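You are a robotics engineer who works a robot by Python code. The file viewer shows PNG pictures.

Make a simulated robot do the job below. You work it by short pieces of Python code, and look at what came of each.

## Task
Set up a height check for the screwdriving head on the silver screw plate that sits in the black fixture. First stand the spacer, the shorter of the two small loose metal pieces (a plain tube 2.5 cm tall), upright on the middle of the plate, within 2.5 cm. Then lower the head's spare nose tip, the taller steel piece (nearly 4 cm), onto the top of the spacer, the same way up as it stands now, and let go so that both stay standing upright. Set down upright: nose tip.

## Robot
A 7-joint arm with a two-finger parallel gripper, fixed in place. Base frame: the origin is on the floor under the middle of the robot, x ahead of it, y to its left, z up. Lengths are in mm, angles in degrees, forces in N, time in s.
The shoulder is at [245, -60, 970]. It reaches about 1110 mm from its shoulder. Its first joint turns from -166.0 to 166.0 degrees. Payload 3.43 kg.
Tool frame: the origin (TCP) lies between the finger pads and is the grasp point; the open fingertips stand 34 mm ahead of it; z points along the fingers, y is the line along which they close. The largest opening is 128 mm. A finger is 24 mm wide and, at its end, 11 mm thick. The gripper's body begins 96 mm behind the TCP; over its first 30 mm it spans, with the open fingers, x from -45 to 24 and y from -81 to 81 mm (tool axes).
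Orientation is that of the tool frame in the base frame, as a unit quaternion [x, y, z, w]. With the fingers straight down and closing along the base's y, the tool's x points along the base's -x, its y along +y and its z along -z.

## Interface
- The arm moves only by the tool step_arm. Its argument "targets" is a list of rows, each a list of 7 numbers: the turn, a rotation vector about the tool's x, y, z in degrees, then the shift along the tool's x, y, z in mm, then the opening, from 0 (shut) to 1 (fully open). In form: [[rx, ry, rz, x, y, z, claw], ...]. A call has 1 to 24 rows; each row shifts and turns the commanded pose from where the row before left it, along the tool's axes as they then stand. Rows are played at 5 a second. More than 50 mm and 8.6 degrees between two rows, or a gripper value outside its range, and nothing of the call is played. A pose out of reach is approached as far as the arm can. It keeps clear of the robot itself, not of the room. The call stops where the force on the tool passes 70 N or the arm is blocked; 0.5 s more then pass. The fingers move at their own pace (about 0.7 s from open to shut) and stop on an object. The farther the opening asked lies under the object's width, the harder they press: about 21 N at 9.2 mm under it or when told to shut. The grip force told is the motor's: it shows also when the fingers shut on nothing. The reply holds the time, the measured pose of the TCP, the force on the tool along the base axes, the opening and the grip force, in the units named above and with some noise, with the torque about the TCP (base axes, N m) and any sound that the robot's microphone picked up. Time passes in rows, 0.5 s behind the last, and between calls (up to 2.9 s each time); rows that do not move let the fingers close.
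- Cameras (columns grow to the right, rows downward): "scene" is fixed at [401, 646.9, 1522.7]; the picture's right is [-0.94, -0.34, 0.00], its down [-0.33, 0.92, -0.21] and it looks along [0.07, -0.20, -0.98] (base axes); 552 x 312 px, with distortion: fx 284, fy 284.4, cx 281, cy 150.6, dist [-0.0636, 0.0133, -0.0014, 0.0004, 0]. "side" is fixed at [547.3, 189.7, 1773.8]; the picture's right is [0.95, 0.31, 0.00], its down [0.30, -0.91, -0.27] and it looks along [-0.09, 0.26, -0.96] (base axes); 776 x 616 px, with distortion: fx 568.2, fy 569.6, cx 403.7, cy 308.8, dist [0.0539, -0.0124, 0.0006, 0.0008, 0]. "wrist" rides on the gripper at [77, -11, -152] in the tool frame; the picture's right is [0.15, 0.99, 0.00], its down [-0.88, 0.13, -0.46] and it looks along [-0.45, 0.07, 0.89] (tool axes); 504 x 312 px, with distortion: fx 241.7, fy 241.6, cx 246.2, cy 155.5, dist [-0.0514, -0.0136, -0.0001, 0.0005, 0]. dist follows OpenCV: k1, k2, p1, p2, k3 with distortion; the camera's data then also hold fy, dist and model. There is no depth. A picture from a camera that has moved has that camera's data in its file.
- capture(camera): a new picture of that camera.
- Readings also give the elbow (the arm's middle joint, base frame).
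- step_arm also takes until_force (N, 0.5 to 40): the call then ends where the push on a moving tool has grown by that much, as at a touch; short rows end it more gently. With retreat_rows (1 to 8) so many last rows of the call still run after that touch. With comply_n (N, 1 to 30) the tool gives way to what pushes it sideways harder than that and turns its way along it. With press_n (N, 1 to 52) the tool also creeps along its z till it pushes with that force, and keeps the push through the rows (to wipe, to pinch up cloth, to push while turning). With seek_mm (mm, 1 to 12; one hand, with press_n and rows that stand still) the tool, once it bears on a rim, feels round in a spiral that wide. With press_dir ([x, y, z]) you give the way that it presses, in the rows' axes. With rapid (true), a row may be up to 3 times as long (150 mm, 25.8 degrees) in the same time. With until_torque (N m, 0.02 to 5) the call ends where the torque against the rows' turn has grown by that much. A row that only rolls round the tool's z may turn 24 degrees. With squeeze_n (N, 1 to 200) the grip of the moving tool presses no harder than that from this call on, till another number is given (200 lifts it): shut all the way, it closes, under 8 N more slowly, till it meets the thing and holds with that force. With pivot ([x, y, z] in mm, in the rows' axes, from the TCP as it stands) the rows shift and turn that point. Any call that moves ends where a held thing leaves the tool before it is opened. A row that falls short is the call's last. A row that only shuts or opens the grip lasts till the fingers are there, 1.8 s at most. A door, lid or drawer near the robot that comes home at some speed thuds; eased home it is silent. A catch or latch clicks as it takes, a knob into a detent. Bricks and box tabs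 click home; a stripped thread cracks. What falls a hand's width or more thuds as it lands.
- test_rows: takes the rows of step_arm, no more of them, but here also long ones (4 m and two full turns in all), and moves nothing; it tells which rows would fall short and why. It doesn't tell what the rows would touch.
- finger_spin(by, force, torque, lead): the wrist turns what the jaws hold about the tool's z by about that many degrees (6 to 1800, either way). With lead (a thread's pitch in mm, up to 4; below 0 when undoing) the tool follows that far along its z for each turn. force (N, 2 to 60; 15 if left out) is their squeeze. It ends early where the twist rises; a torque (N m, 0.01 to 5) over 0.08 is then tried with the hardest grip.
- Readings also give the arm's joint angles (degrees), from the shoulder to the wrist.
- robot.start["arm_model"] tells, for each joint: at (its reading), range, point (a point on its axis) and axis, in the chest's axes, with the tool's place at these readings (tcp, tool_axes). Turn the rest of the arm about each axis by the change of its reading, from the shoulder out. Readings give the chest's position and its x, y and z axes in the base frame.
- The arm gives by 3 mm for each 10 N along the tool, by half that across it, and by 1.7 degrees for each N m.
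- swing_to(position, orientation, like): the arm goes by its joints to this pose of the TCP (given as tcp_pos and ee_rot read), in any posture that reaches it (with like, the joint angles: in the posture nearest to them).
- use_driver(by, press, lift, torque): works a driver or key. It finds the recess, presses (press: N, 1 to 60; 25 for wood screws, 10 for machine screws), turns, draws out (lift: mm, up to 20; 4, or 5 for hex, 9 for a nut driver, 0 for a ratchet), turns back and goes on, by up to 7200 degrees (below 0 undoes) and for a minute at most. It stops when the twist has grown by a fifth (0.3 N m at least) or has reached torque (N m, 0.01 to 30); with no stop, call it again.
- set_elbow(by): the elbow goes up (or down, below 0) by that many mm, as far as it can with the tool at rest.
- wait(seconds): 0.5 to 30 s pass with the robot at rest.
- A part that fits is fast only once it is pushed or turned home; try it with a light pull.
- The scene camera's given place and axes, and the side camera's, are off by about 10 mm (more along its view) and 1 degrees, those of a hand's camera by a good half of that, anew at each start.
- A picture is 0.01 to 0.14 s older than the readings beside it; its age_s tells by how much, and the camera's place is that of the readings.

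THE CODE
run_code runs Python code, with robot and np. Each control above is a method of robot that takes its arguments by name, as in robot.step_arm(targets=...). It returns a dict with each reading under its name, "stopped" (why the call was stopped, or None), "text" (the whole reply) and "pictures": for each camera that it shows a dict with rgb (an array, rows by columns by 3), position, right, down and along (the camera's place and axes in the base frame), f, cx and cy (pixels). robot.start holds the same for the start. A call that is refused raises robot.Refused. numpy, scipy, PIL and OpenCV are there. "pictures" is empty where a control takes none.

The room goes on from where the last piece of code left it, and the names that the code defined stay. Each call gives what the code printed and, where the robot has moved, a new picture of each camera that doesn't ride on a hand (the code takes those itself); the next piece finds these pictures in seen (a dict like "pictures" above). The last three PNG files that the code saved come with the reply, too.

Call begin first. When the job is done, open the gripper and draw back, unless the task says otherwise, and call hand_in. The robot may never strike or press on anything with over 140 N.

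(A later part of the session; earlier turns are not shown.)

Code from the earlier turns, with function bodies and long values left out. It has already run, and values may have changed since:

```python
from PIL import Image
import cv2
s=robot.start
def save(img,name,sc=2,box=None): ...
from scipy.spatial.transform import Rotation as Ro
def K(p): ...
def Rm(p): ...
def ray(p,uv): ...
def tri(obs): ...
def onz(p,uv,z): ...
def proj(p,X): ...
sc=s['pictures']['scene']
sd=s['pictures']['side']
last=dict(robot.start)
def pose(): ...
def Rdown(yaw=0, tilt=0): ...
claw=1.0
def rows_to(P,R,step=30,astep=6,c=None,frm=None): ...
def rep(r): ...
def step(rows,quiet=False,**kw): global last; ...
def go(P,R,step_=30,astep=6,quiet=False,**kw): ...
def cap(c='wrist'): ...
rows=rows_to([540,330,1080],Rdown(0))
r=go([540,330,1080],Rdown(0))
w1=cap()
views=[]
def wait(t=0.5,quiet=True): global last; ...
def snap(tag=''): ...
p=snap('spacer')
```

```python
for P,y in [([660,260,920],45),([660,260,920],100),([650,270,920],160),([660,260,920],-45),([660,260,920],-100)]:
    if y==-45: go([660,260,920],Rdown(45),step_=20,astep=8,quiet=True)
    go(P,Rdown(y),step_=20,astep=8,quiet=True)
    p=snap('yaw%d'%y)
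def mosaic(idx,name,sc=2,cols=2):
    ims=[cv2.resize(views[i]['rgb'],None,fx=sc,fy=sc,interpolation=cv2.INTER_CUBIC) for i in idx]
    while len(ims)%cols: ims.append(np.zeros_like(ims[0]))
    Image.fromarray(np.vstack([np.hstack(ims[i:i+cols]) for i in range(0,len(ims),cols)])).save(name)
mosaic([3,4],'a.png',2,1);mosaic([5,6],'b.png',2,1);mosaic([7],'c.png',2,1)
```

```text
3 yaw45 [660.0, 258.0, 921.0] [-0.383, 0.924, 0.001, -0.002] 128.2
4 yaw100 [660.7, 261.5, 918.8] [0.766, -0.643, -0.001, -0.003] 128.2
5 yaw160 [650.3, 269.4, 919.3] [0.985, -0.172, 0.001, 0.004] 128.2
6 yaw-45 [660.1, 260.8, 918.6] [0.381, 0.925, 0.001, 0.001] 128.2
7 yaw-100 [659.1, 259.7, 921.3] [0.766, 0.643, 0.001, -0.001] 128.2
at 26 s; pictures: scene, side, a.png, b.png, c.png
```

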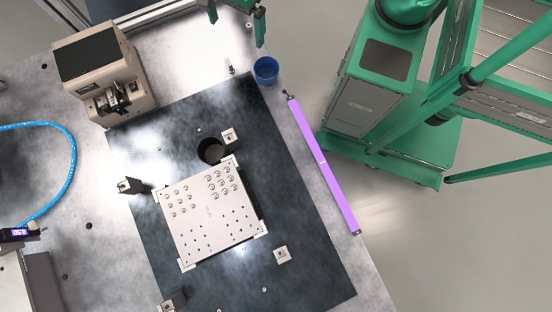

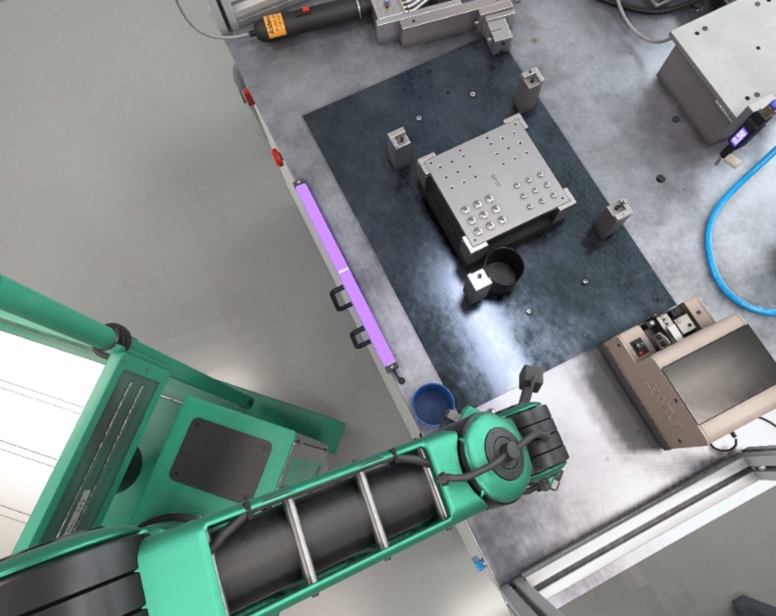

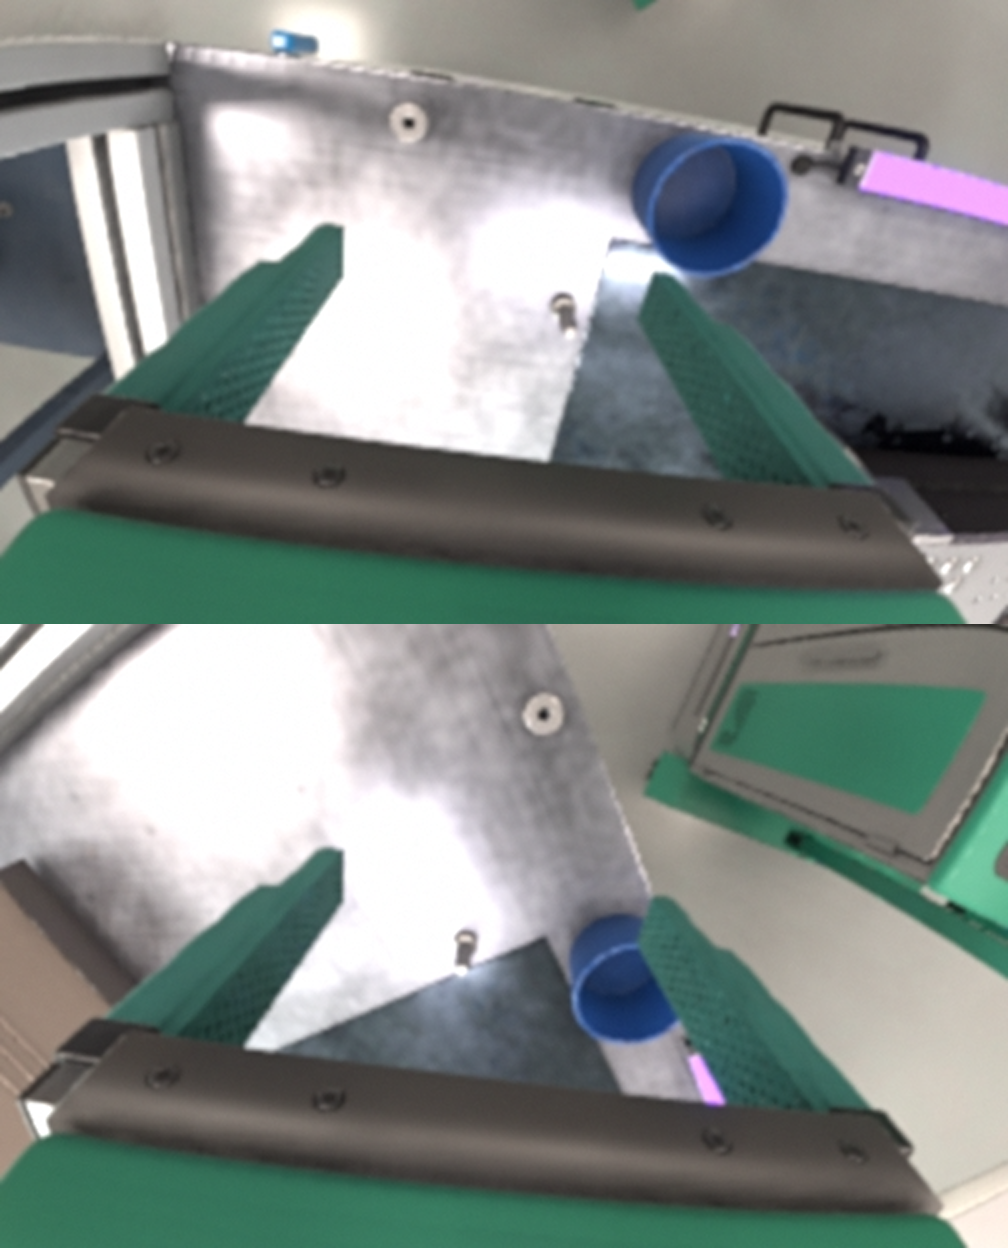

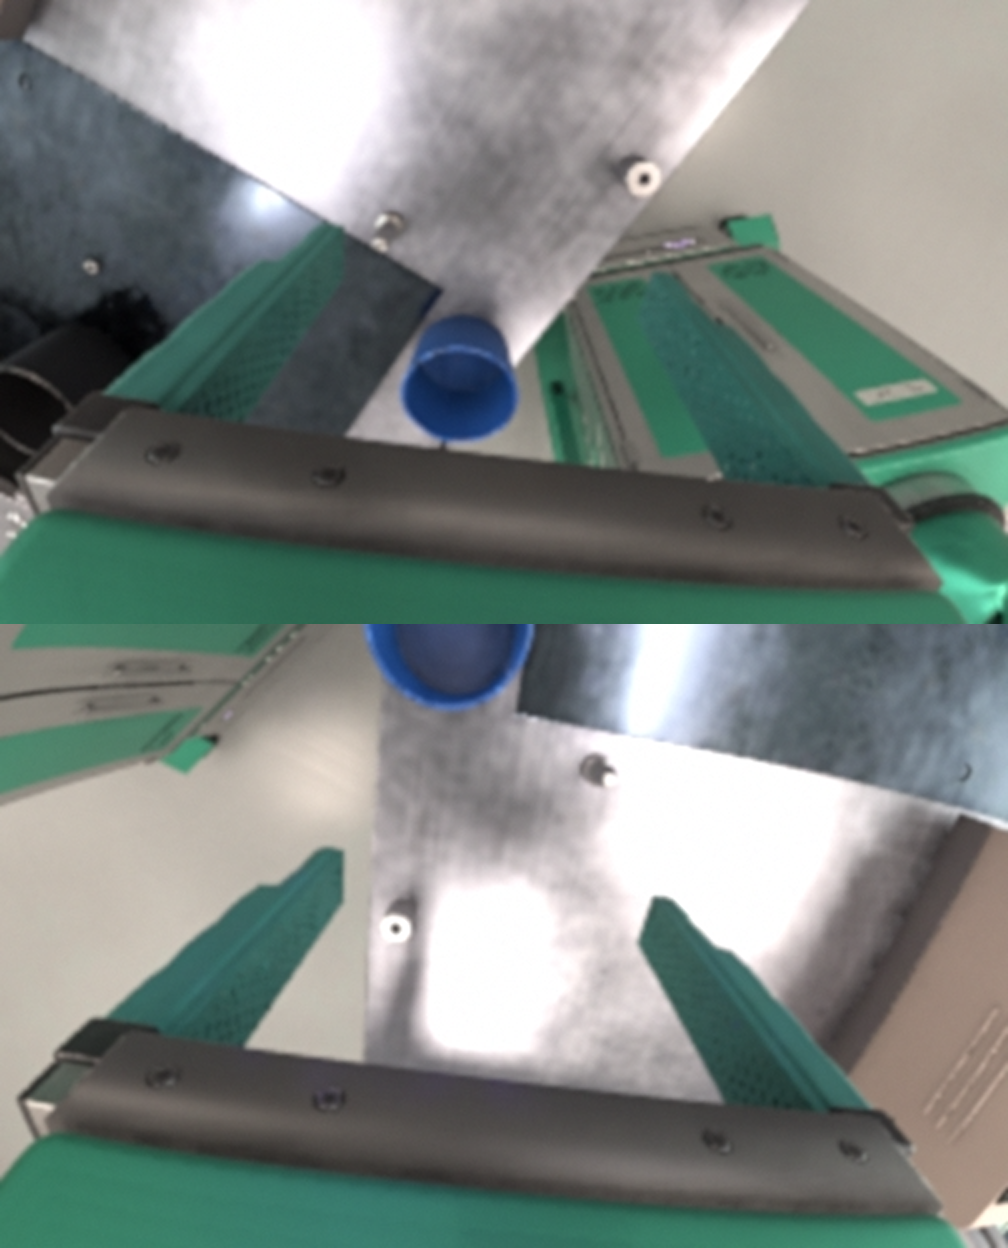

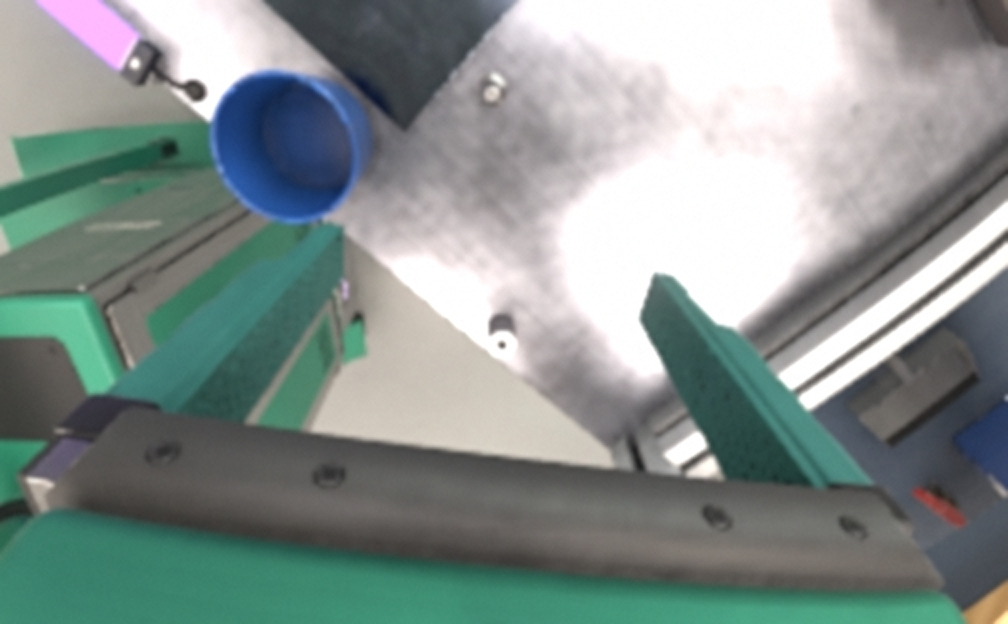

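```python
F={'sp':{1:(358/3,292/3),2:(737/3,351/3),3:(409/2,123/2),4:(543/2,(714-624)/2),5:(644/2,178/2),6:(396/2,(928-624)/2),7:(502/2,344/2)},
'mc':{1:(724/3,186/3),2:(1080/3,250/3),3:(610/2,239/2),4:(546/2,(937-624)/2),5:(442/2,290/2),6:(517/2,(711-624)/2),7:(405/2,130/2)},
'nt':{1:(754/3,348/3),2:(1125/3,413/3),3:(570/2,333/2),4:(461/2,(970-624)/2),5:(380/2,244/2),6:(612/2,(778-624)/2),7:(491/2,95/2)}}
from PIL import ImageDraw
def crops(items,name,h=20,sc=7,cols=4,marks=None):
    ims=[]
    for n,(img,uv) in enumerate(items):
        M=np.array([[1/sc,0,uv[0]-h+0.5/sc],[0,1/sc,uv[1]-h+0.5/sc]])
        c=cv2.warpAffine(img,M,(2*h*sc,2*h*sc),flags=cv2.INTER_CUBIC|cv2.WARP_INVERSE_MAP)
        c=np.ascontiguousarray(c)
        m=h*sc
        for a,b in [((m,0),(m,12)),((m,2*m),(m,2*m-12)),((0,m),(12,m)),((2*m,m),(2*m-12,m))]: cv2.line(c,a,b,(255,0,0),1)
        cv2.circle(c,(m,m),1,(255,0,0),-1)
        if marks:
            for q in marks[n]:
                cv2.circle(c,(int(round((q[0]-uv[0]+h)*sc-.5)),int(round((q[1]-uv[1]+h)*sc-.5))),1,(0,255,0),-1)
        ims.append(c)
    while len(ims)%cols: ims.append(np.zeros_like(ims[0]))
    Image.fromarray(np.vstack([np.hstack(ims[i:i+cols]) for i in range(0,len(ims),cols)])).save(name)
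for k in F:
    F[k]={i:np.array(v)-0.5 for i,v in F[k].items()}
def darkc(img,uv,r=2.6):
    g=img.astype(float).mean(2);uv=np.array(uv,float)
    yy,xx=np.mgrid[:g.shape[0],:g.shape[1]]
    for _ in range(6):
        d=np.hypot(xx-uv[0],yy-uv[1]);m=d<r+1.2
        w=np.clip(np.percentile(g[m],70)-g,0,None)*m
        uv=np.array([(w*xx).sum(),(w*yy).sum()])/w.sum()
    return uv
for i in F['sp']:
    n=darkc(views[i]['rgb'],F['sp'][i]);print(i,F['sp'][i],n);F['sp'][i]=n
for k,n in zip(F,'abc'):
    crops([(views[i]['rgb'],uv) for i,uv in F[k].items()],n+'.png',h=20,sc=8)
```

```text
1 [118.83333333  96.83333333] [118.78582098  97.28947872]
2 [245.16666667 116.5       ] [245.09457334 116.69421943]
3 [204.  61.] [203.93991614  61.14177763]
4 [271.   44.5] [271.21790228  44.83287752]
5 [321.5  88.5] [321.6938201  89.1270525]
6 [197.5 151.5] [197.37014236 151.86470321]
7 [250.5 171.5] [250.49906542 172.02009346]
at 26 s; pictures: a.png, b.png, c.png
```

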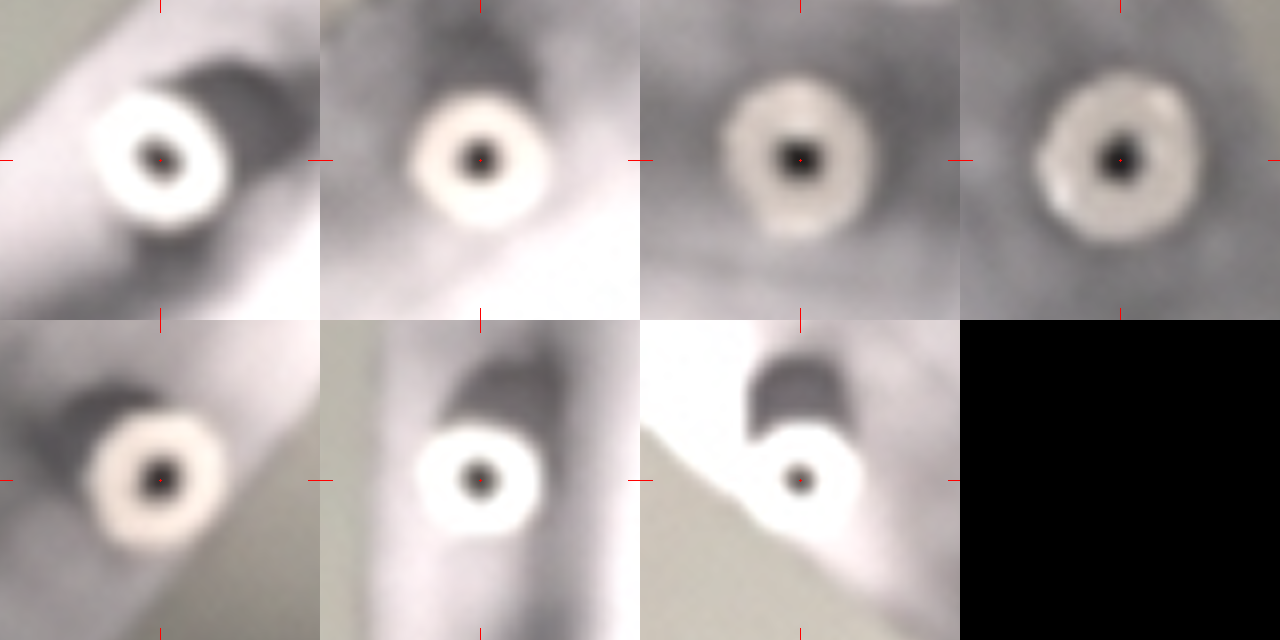

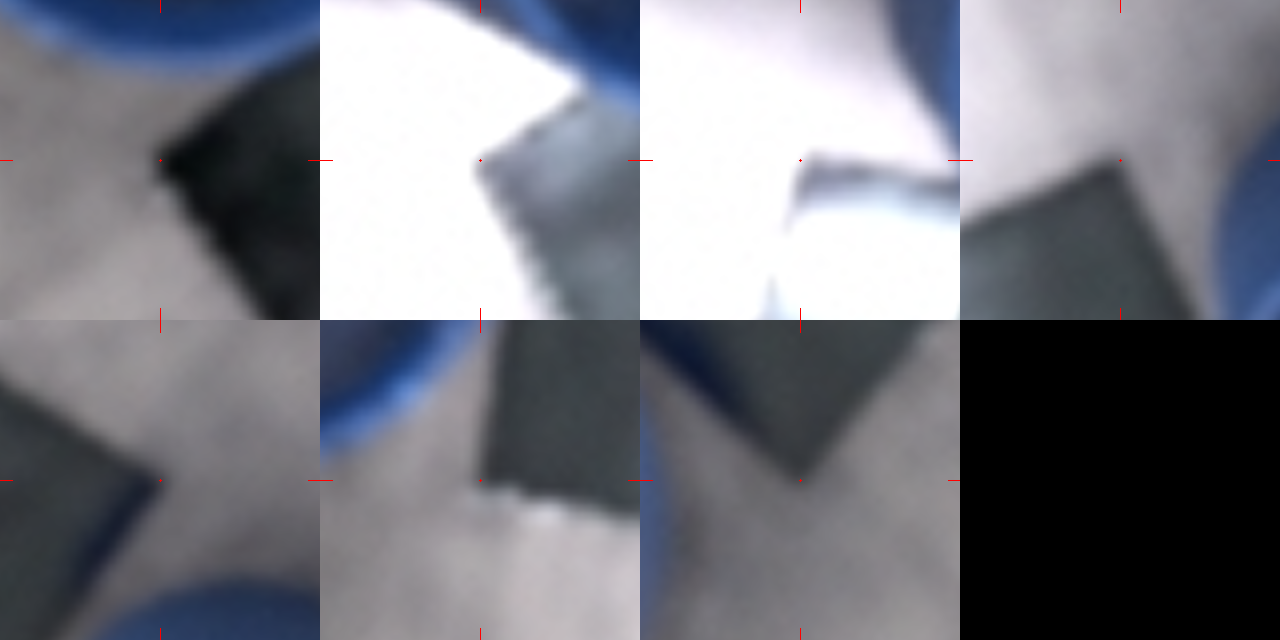

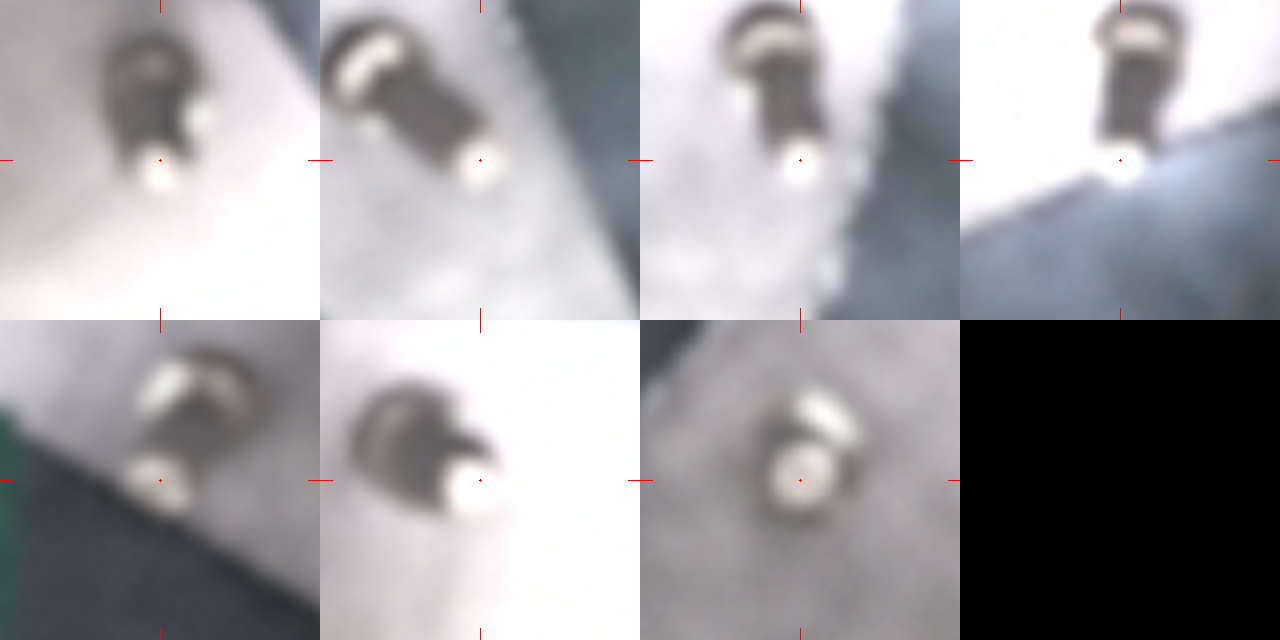

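```python
from scipy.optimize import least_squares
adj={'mc':{1:(-.6,.2),2:(-.8,.8),3:(.2,-.6),4:(0,-.8),5:(.7,0),6:(-.4,1),7:(0,.6)},'nt':{1:(-.5,.8),2:(-.3,.2),3:(0,.2),4:(0,0),5:(0,0),6:(-.7,.7),7:(.4,-.6)}}
for k in adj:
    for i in adj[k]: F[k][i]=F[k][i]+np.array(adj[k][i])
def corr(p,c,e=None):
    q=dict(p);R=Rm(p).T
    R2=R@Ro.from_rotvec(np.radians(c[3:6])).as_matrix()
    pos=np.array(p['position'])+R@c[:3]
    if e is not None:
        pos=pos+e[:3];R2=Ro.from_rotvec(np.radians(e[3:])).as_matrix()@R2
    q['position']=pos;q['right'],q['down'],q['along']=R2.T;return q
def BA(F,sig={},verbose=True):
    keys=list(F);vs=sorted({i for k in F for i in F[k]})
    X0=np.array([tri([(views[i],uv) for i,uv in F[k].items()])[0] for k in keys])
    def res(x):
        c=x[:6];X=x[6:6+3*len(keys)].reshape(-1,3);E=x[6+3*len(keys):].reshape(-1,6);r=[]
        cams={i:corr(views[i],c,E[n]) for n,i in enumerate(vs)}
        for n,k in enumerate(keys):
            for i,uv in F[k].items(): r+=list((proj(cams[i],X[n])[0]-uv)/sig.get(k,.4))
        r+=list(c[:3]/6)+list(c[3:]/.7)+list((E[:,:3]/.3).ravel())+list((E[:,3:]/.08).ravel())
        return np.array(r)
    o=least_squares(res,np.r_[np.zeros(6),X0.ravel(),np.zeros(6*len(vs))])
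    sd_=np.sqrt(np.diag(np.linalg.inv(o.jac.T@o.jac)))
    X=o.x[6:6+3*len(keys)].reshape(-1,3)
    if verbose:
        print('cal',o.x[:6].round(2),sd_[:6].round(2),'cost',o.cost)
        for n,k in enumerate(keys):
            print(k,X[n].round(1),sd_[6+3*n:9+3*n].round(2),[(i,(proj(corr(views[i],o.x[:6]),X[n])[0]-uv).round(1).tolist()) for i,uv in F[k].items()])
    return o.x[:6],dict(zip(keys,X))
sig={'sp':.2,'mc':.5,'nt':.5}
cal,PT=BA(F,sig)
for v in views[1:]:
    R=Ro.from_quat(v['q']);print(R.inv().apply(v['position']-v['tcp']).round(1),R.inv().apply(v['along']).round(3))
```

```text
cal [-1.29 -0.8   0.1  -0.1   0.01  0.04] [1.15 3.01 5.35 0.32 0.25 0.27] cost 12.440599082479281
sp [661.8 188.7 822.7] [0.42 0.45 6.15] [(1, [-0.0, -0.7]), (2, [-0.0, -0.4]), (3, [-0.2, -0.9]), (4, [-0.2, 1.1]), (5, [-0.4, -0.3]), (6, [0.6, 0.5]), (7, [0.3, 0.6])]
mc [611.9 309.8 797.3] [0.47 0.47 6.26] [(1, [-0.6, -0.8]), (2, [-0.2, -0.9]), (3, [0.6, -0.2]), (4, [-0.6, 0.9]), (5, [-0.4, -0.5]), (6, [0.5, 0.8]), (7, [0.3, 0.4])]
nt [659.5 328.6 834.8] [0.44 0.48 6.15] [(1, [0.3, -0.1]), (2, [-0.1, -0.6]), (3, [0.1, -0.8]), (4, [0.1, 0.7]), (5, [-0.9, -0.3]), (6, [0.3, 0.5]), (7, [0.4, 0.9])]
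[  75.8  -12.4 -152.9] [-0.45   0.067  0.891]
[  77.2  -11.1 -153.1] [-0.45   0.066  0.89 ]
[  77.2  -11.9 -152.4] [-0.452  0.068  0.89 ]
[  78.4  -11.6 -153.6] [-0.447  0.066  0.892]
[  77.4  -10.9 -153.3] [-0.451  0.064  0.89 ]
[  77.5  -12.2 -152.4] [-0.45   0.067  0.89 ]
[  79.5  -11.9 -151.4] [-0.453  0.069  0.889]
at 26 s; pictures: none, as the robot has not moved
```

```python
for i in range(4):
    p=cap();print(p['position'],p['along'])
print(Rdown(0,-30).apply([0,0,1]),Rdown(0,-30).apply([77,-11,-152]))
go([660,260,920],Rdown(0),step_=20,astep=8,quiet=True)
rows=rows_to([640,270,900],Rdown(45,-35),20,6)
print(robot.test_rows(targets=rows)['text'])
```

```text
[ 661.1  339.6 1072.9] [-0.0106 -0.4551 -0.8903]
[ 661.1  339.6 1072.9] [-0.0106 -0.4551 -0.8903]
[ 661.1  339.6 1072.9] [-0.0106 -0.4551 -0.8903]
[ 661.1  339.6 1072.9] [-0.0106 -0.4551 -0.8903]
[ 0.5        0.        -0.8660254] [-142.68395609  -11.           93.13586138]
every row is in reach
at 29 s; pictures: scene, side
```

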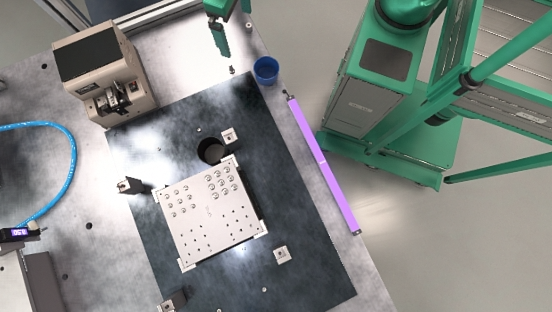

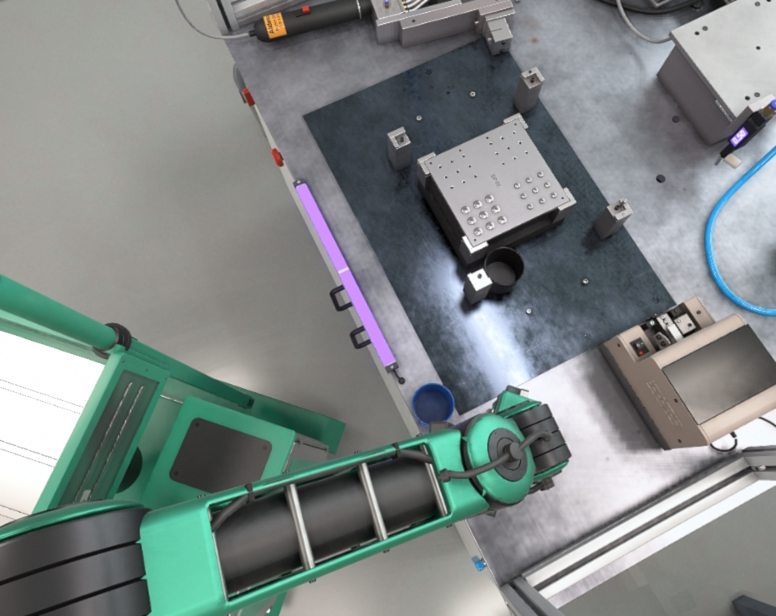

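```python
for i in range(5):
    r=wait(0.5);p=cap();print(r['tcp_pos'],r['ee_rot'],r['contact_force'],p['position'],p['along'])
go([640,290,905],Rdown(45,-35),step_=20,astep=6)
p=snap('tilt45');save(p['rgb'],'a.png',3)
go([620,215,905],Rdown(30,-35),step_=20,astep=6)
p=snap('tilt30');save(p['rgb'],'b.png',3)
```

```text
[661.6, 260.9, 919.5] [0.003, 1.0, -0.001, 0.0] [0.1, 0.7, -0.6] [ 584.3  249.7 1072.7] [ 0.4501  0.0633 -0.8908]
[661.6, 260.9, 919.5] [0.003, 1.0, -0.001, 0.0] [0.4, 0.3, 0.1] [ 584.3  249.7 1072.7] [ 0.4501  0.063  -0.8908]
[661.6, 260.9, 919.5] [0.003, 1.0, -0.001, 0.0] [-0.5, -0.5, -0.7] [ 584.3  249.7 1072.7] [ 0.4501  0.063  -0.8908]
[661.6, 260.9, 919.5] [0.003, 1.0, -0.001, 0.0] [0.3, 0.0, -0.6] [ 584.3  249.7 1072.7] [ 0.4501  0.063  -0.8908]
[661.6, 260.9, 919.5] [0.003, 1.0, -0.001, 0.0] [-0.1, 0.4, -0.3] [ 584.3  249.7 1072.7] [ 0.4501  0.063  -0.8908]
{'stopped': None, 'time': 33.4, 'tcp_pos': [640.1, 287.3, 905.8], 'ee_rot': [-0.368, 0.88, 0.116, 0.279], 'contact_force': [-1.0, 0.1, 0.0], 'ft_torque': [-0.01, -0.04, -0.03], 'width': 128.2, 'gripper_force': 0.0, 'joint angles': [-53.5, 7.1, -13.7, 136.5, -4.1, 0.9, -3.8], 'elbow': [310.2, 13.6, 1417.3]}
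  > joints allow a turn about the tool's z of: [170.0, -160.0]
8 tilt45 [640.2, 287.4, 905.8] [-0.366, 0.88, 0.117, 0.279] 128.2
{'stopped': None, 'time': 35.2, 'tcp_pos': [619.3, 215.5, 904.4], 'ee_rot': [-0.249, 0.92, 0.077, 0.293], 'contact_force': [-0.1, -0.6, 0.3], 'ft_torque': [-0.03, 0.03, 0.0], 'width': 128.2, 'gripper_force': 0.1, 'joint angles': [-55.1, 0.6, -12.1, 144.8, 7.8, -0.5, 10.1], 'elbow': [277.7, -28.4, 1424.3]}
  > joints allow a turn about the tool's z of: [160.0, -180.0]
9 tilt30 [619.6, 215.5, 904.4] [-0.25, 0.92, 0.076, 0.292] 128.2
at 36 s; pictures: scene, side, a.png, b.png
```

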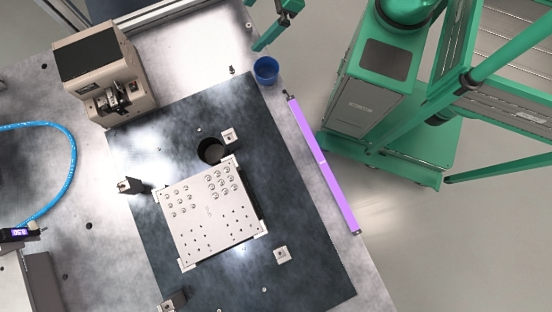

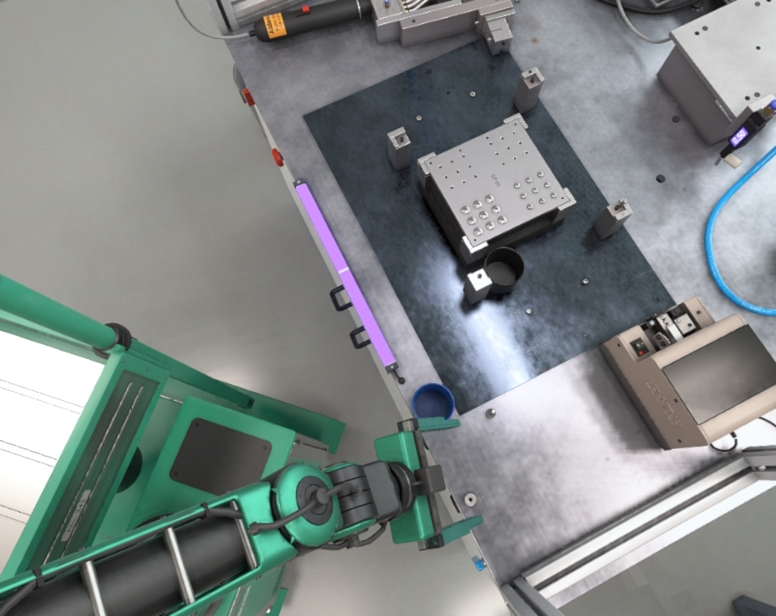

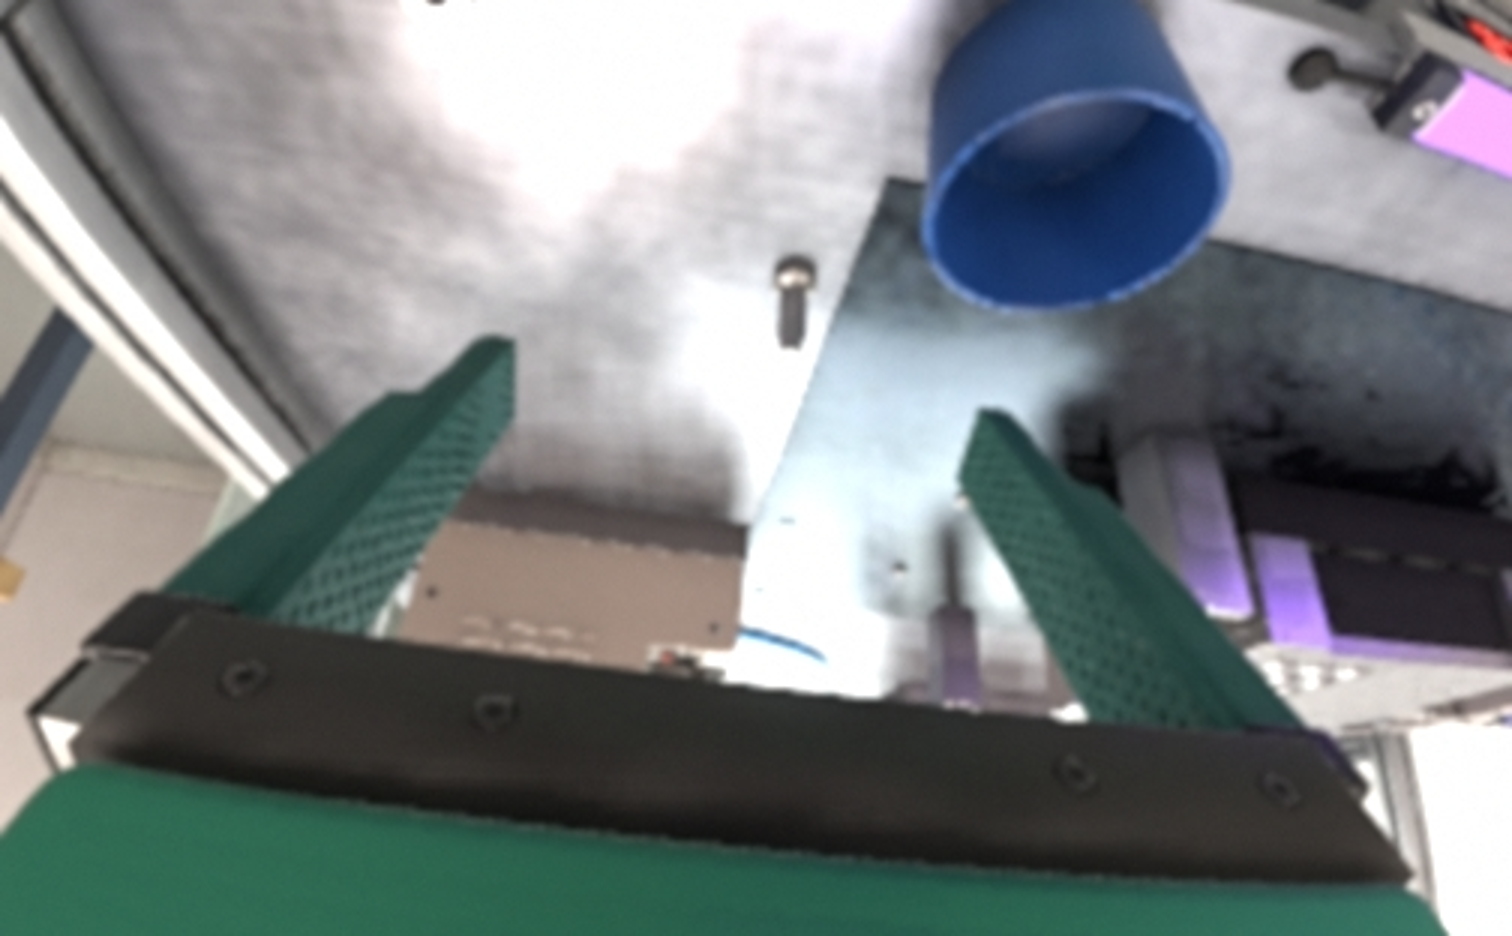

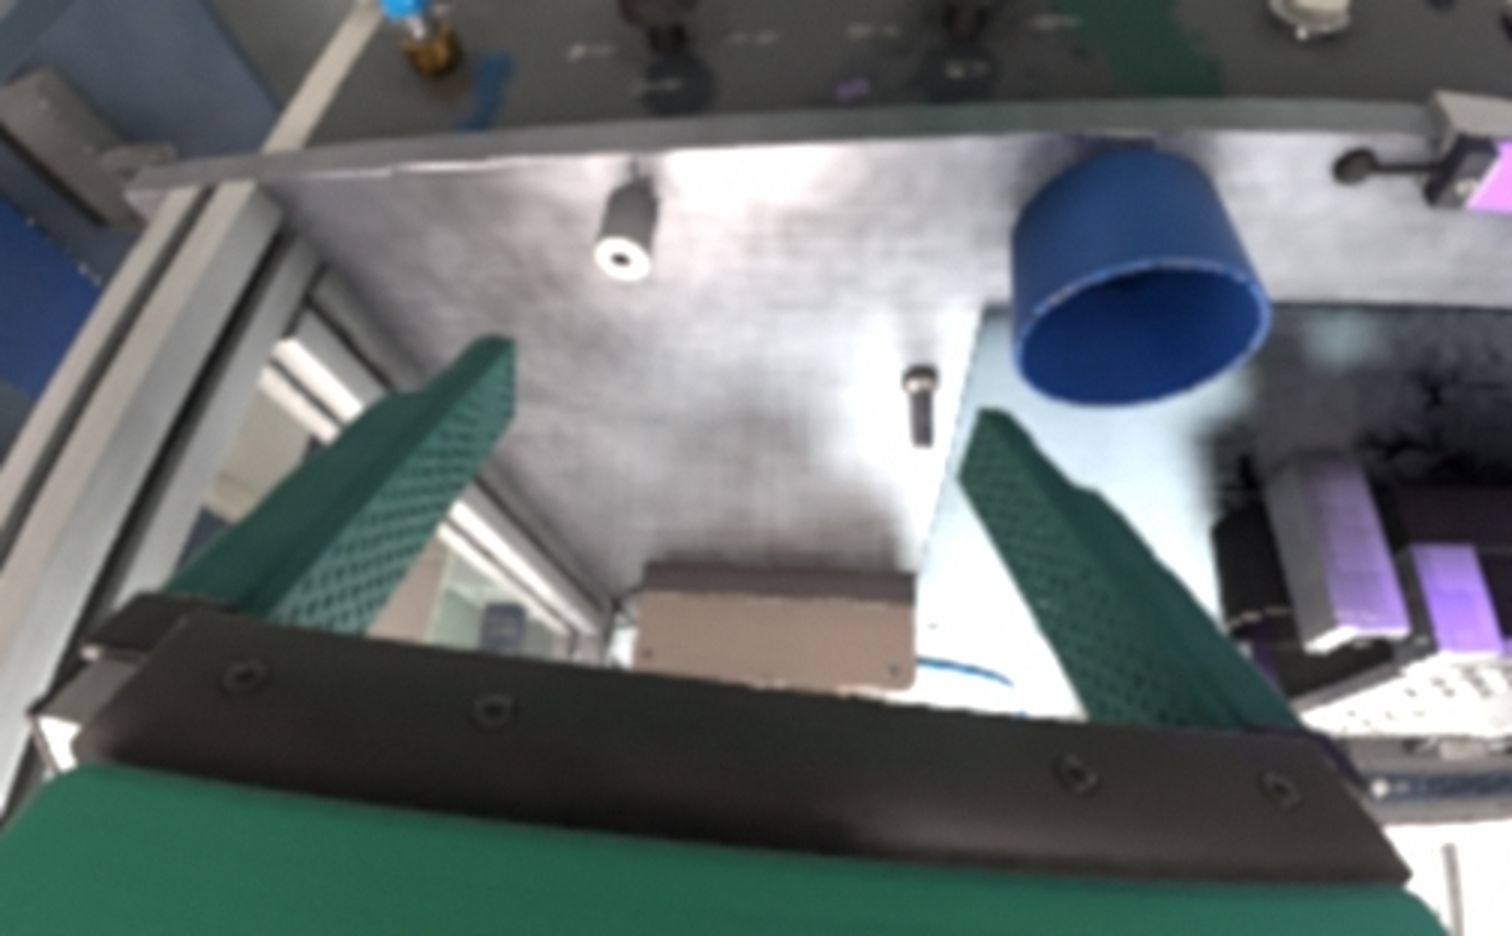

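```python
F['sp'][9]=darkc(views[9]['rgb'],(622/3-.5,259/3-.5))
F['mc'][8]=np.array((887/3-.5,177/3-.5));F['mc'][9]=np.array((982/3-.5,306/3-.5))
cal,PT=BA(F,sig)
its=[];mk=[]
for i in (8,9):
    c=corr(views[i],cal)
    n=PT['nt']
    its.append((views[i]['rgb'],proj(c,n-[0,0,19])[0]));mk.append(proj(c,[n-[0,0,z] for z in (0,10,20,30,38)]))
    its.append((views[i]['rgb'],F['mc'][i]));mk.append(proj(c,PT['mc']))
c=corr(views[9],cal);its.append((views[9]['rgb'],proj(c,PT['sp']-[0,0,12])[0]));mk.append(proj(c,[PT['sp']-[0,0,z] for z in (0,25)]))
crops(its,'a.png',h=22,sc=10,cols=3,marks=mk)
```

```text
cal [-2.8   0.28 -2.97 -0.18  0.36 -0.06] [1.02 1.62 1.38 0.3  0.22 0.24] cost 19.562184386303144
sp [662.1 188.5 825.1] [0.39 0.41 0.9 ] [(1, [-0.1, -0.9]), (2, [-0.2, -0.3]), (3, [-0.2, -1.0]), (4, [-0.3, 1.1]), (5, [-0.5, -0.4]), (6, [0.6, 0.4]), (7, [0.2, 0.4]), (9, [0.2, 0.4])]
mc [611.9 309.6 802. ] [0.4  0.44 0.93] [(1, [-0.7, -0.6]), (2, [-0.2, -0.2]), (3, [0.5, 0.3]), (4, [-0.8, 1.3]), (5, [-0.5, -0.1]), (6, [0.6, 1.2]), (7, [0.2, 0.7]), (8, [-0.2, -0.2]), (9, [1.1, -0.7])]
nt [659.3 328.7 837.9] [0.39 0.45 1.17] [(1, [0.5, -0.2]), (2, [-0.5, -0.5]), (3, [0.1, -0.8]), (4, [0.1, 0.8]), (5, [-0.9, -0.1]), (6, [0.4, 0.6]), (7, [0.5, 0.9])]
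at 36 s; pictures: a.png
```

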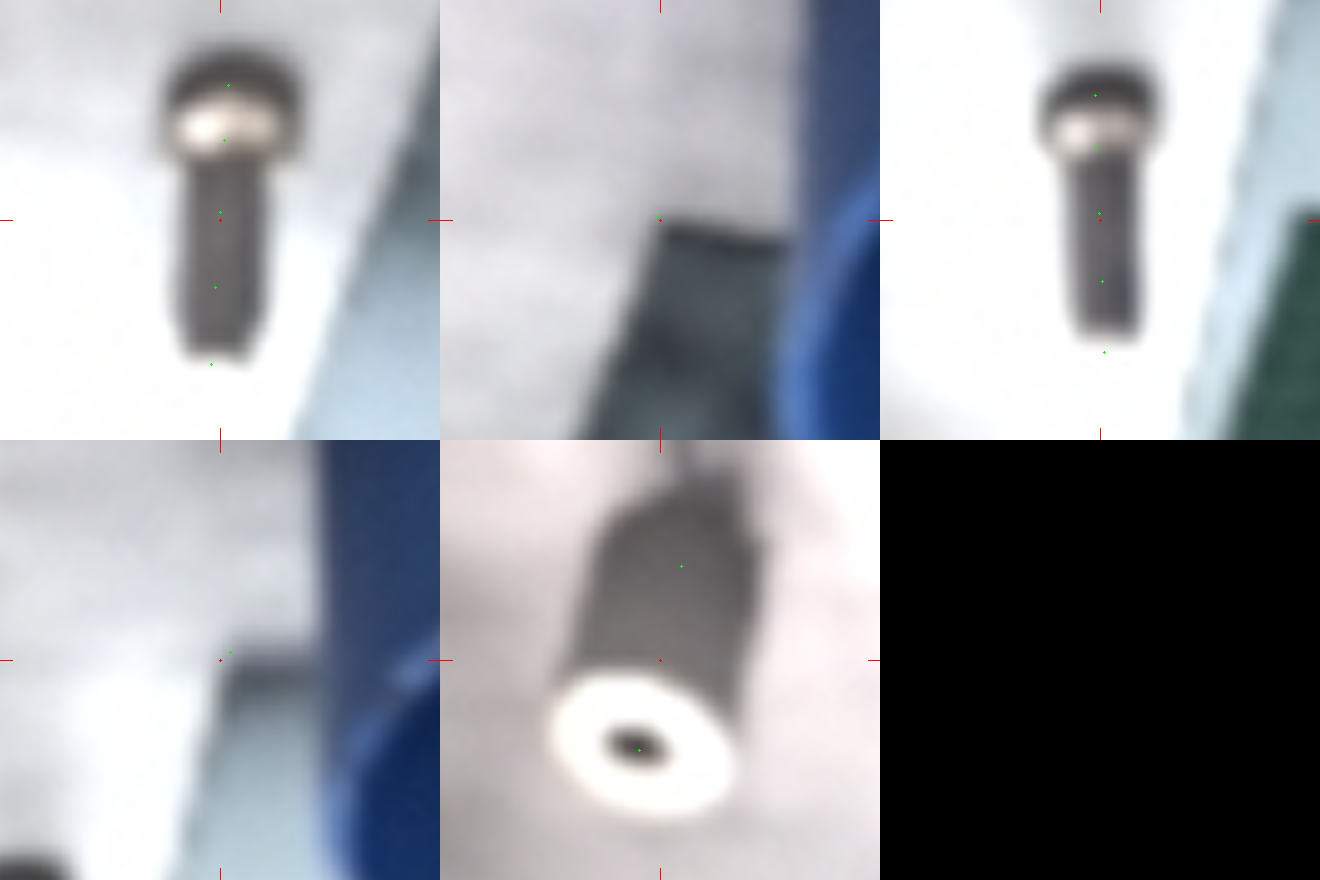

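```python
go([655,215,915],Rdown(0),step_=20,astep=6,quiet=True)
def grip(c,n=3,**kw):
    global claw
    claw=c
    return step([[0,0,0,0,0,0,c]]*n,**kw)
grip(0.0)
p=snap('shut');c=corr(p,cal);P,R=pose()
pts=[P+R.apply(v) for v in ([0,0,0],[0,0,34],[12,0,34],[-12,0,34],[12,0,0])]
print(proj(c,pts))
crops([(p['rgb'],proj(c,pts[1])[0])],'a.png',h=50,sc=10,cols=1,marks=[proj(c,pts)])
grip(0.4)
go([662,188.5,890],Rdown(0),step_=10)
p=snap('abovesp');save(p['rgb'],'b.png',3)
```

```text
{'stopped': None, 'time': 39.7, 'tcp_pos': [655.0, 214.8, 913.9], 'ee_rot': [-0.001, 1.0, 0.001, -0.002], 'contact_force': [0.0, 0.3, -0.4], 'ft_torque': [0.0, -0.05, 0.01], 'width': 0.0, 'gripper_force': 17.0, 'joint angles': [-48.7, 13.9, -17.0, 116.8, -5.9, 49.3, 36.6], 'elbow': [350.7, 43.2, 1405.2]}
  > mean force: [0.14, -0.02, 0.0]
  > joints allow a turn about the tool's z of: [140.0, -210.0]
10 shut [654.9, 214.9, 914.0] [-0.001, 1.0, 0.001, -0.002] 0.0
[[246.58210837 154.17250941]
 [246.3548339  136.00116381]
 [248.54603351 122.68442468]
 [244.27564763 148.64686561]
 [249.17371809 139.03018487]]
{'stopped': None, 'time': 41.4, 'tcp_pos': [655.0, 213.9, 914.4], 'ee_rot': [-0.001, 1.0, 0.001, -0.004], 'contact_force': [-0.5, -0.6, -0.4], 'ft_torque': [-0.02, 0.01, 0.01], 'width': 51.6, 'gripper_force': 0.0, 'joint angles': [-48.5, 14.0, -17.0, 116.7, -6.1, 49.4, 36.6], 'elbow': [350.7, 43.2, 1405.2]}
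  > mean force: [0.18, 0.07, -0.12]
  > joints allow a turn about the tool's z of: [140.0, -210.0]
{'stopped': None, 'time': 42.6, 'tcp_pos': [662.3, 189.9, 890.9], 'ee_rot': [0.003, 1.0, -0.002, 0.0], 'contact_force': [0.2, 0.3, -0.5], 'ft_torque': [-0.01, 0.01, 0.01], 'width': 51.6, 'gripper_force': 0.1, 'joint angles': [-46.8, 15.0, -18.3, 119.5, -5.8, 45.4, 33.7], 'elbow': [359.1, 44.7, 1400.9]}
  > joints allow a turn about the tool's z of: [140.0, -210.0]
11 abovesp [662.2, 190.1, 891.0] [0.003, 1.0, -0.002, 0.0] 51.6
at 43 s; pictures: scene, side, a.png, b.png
```

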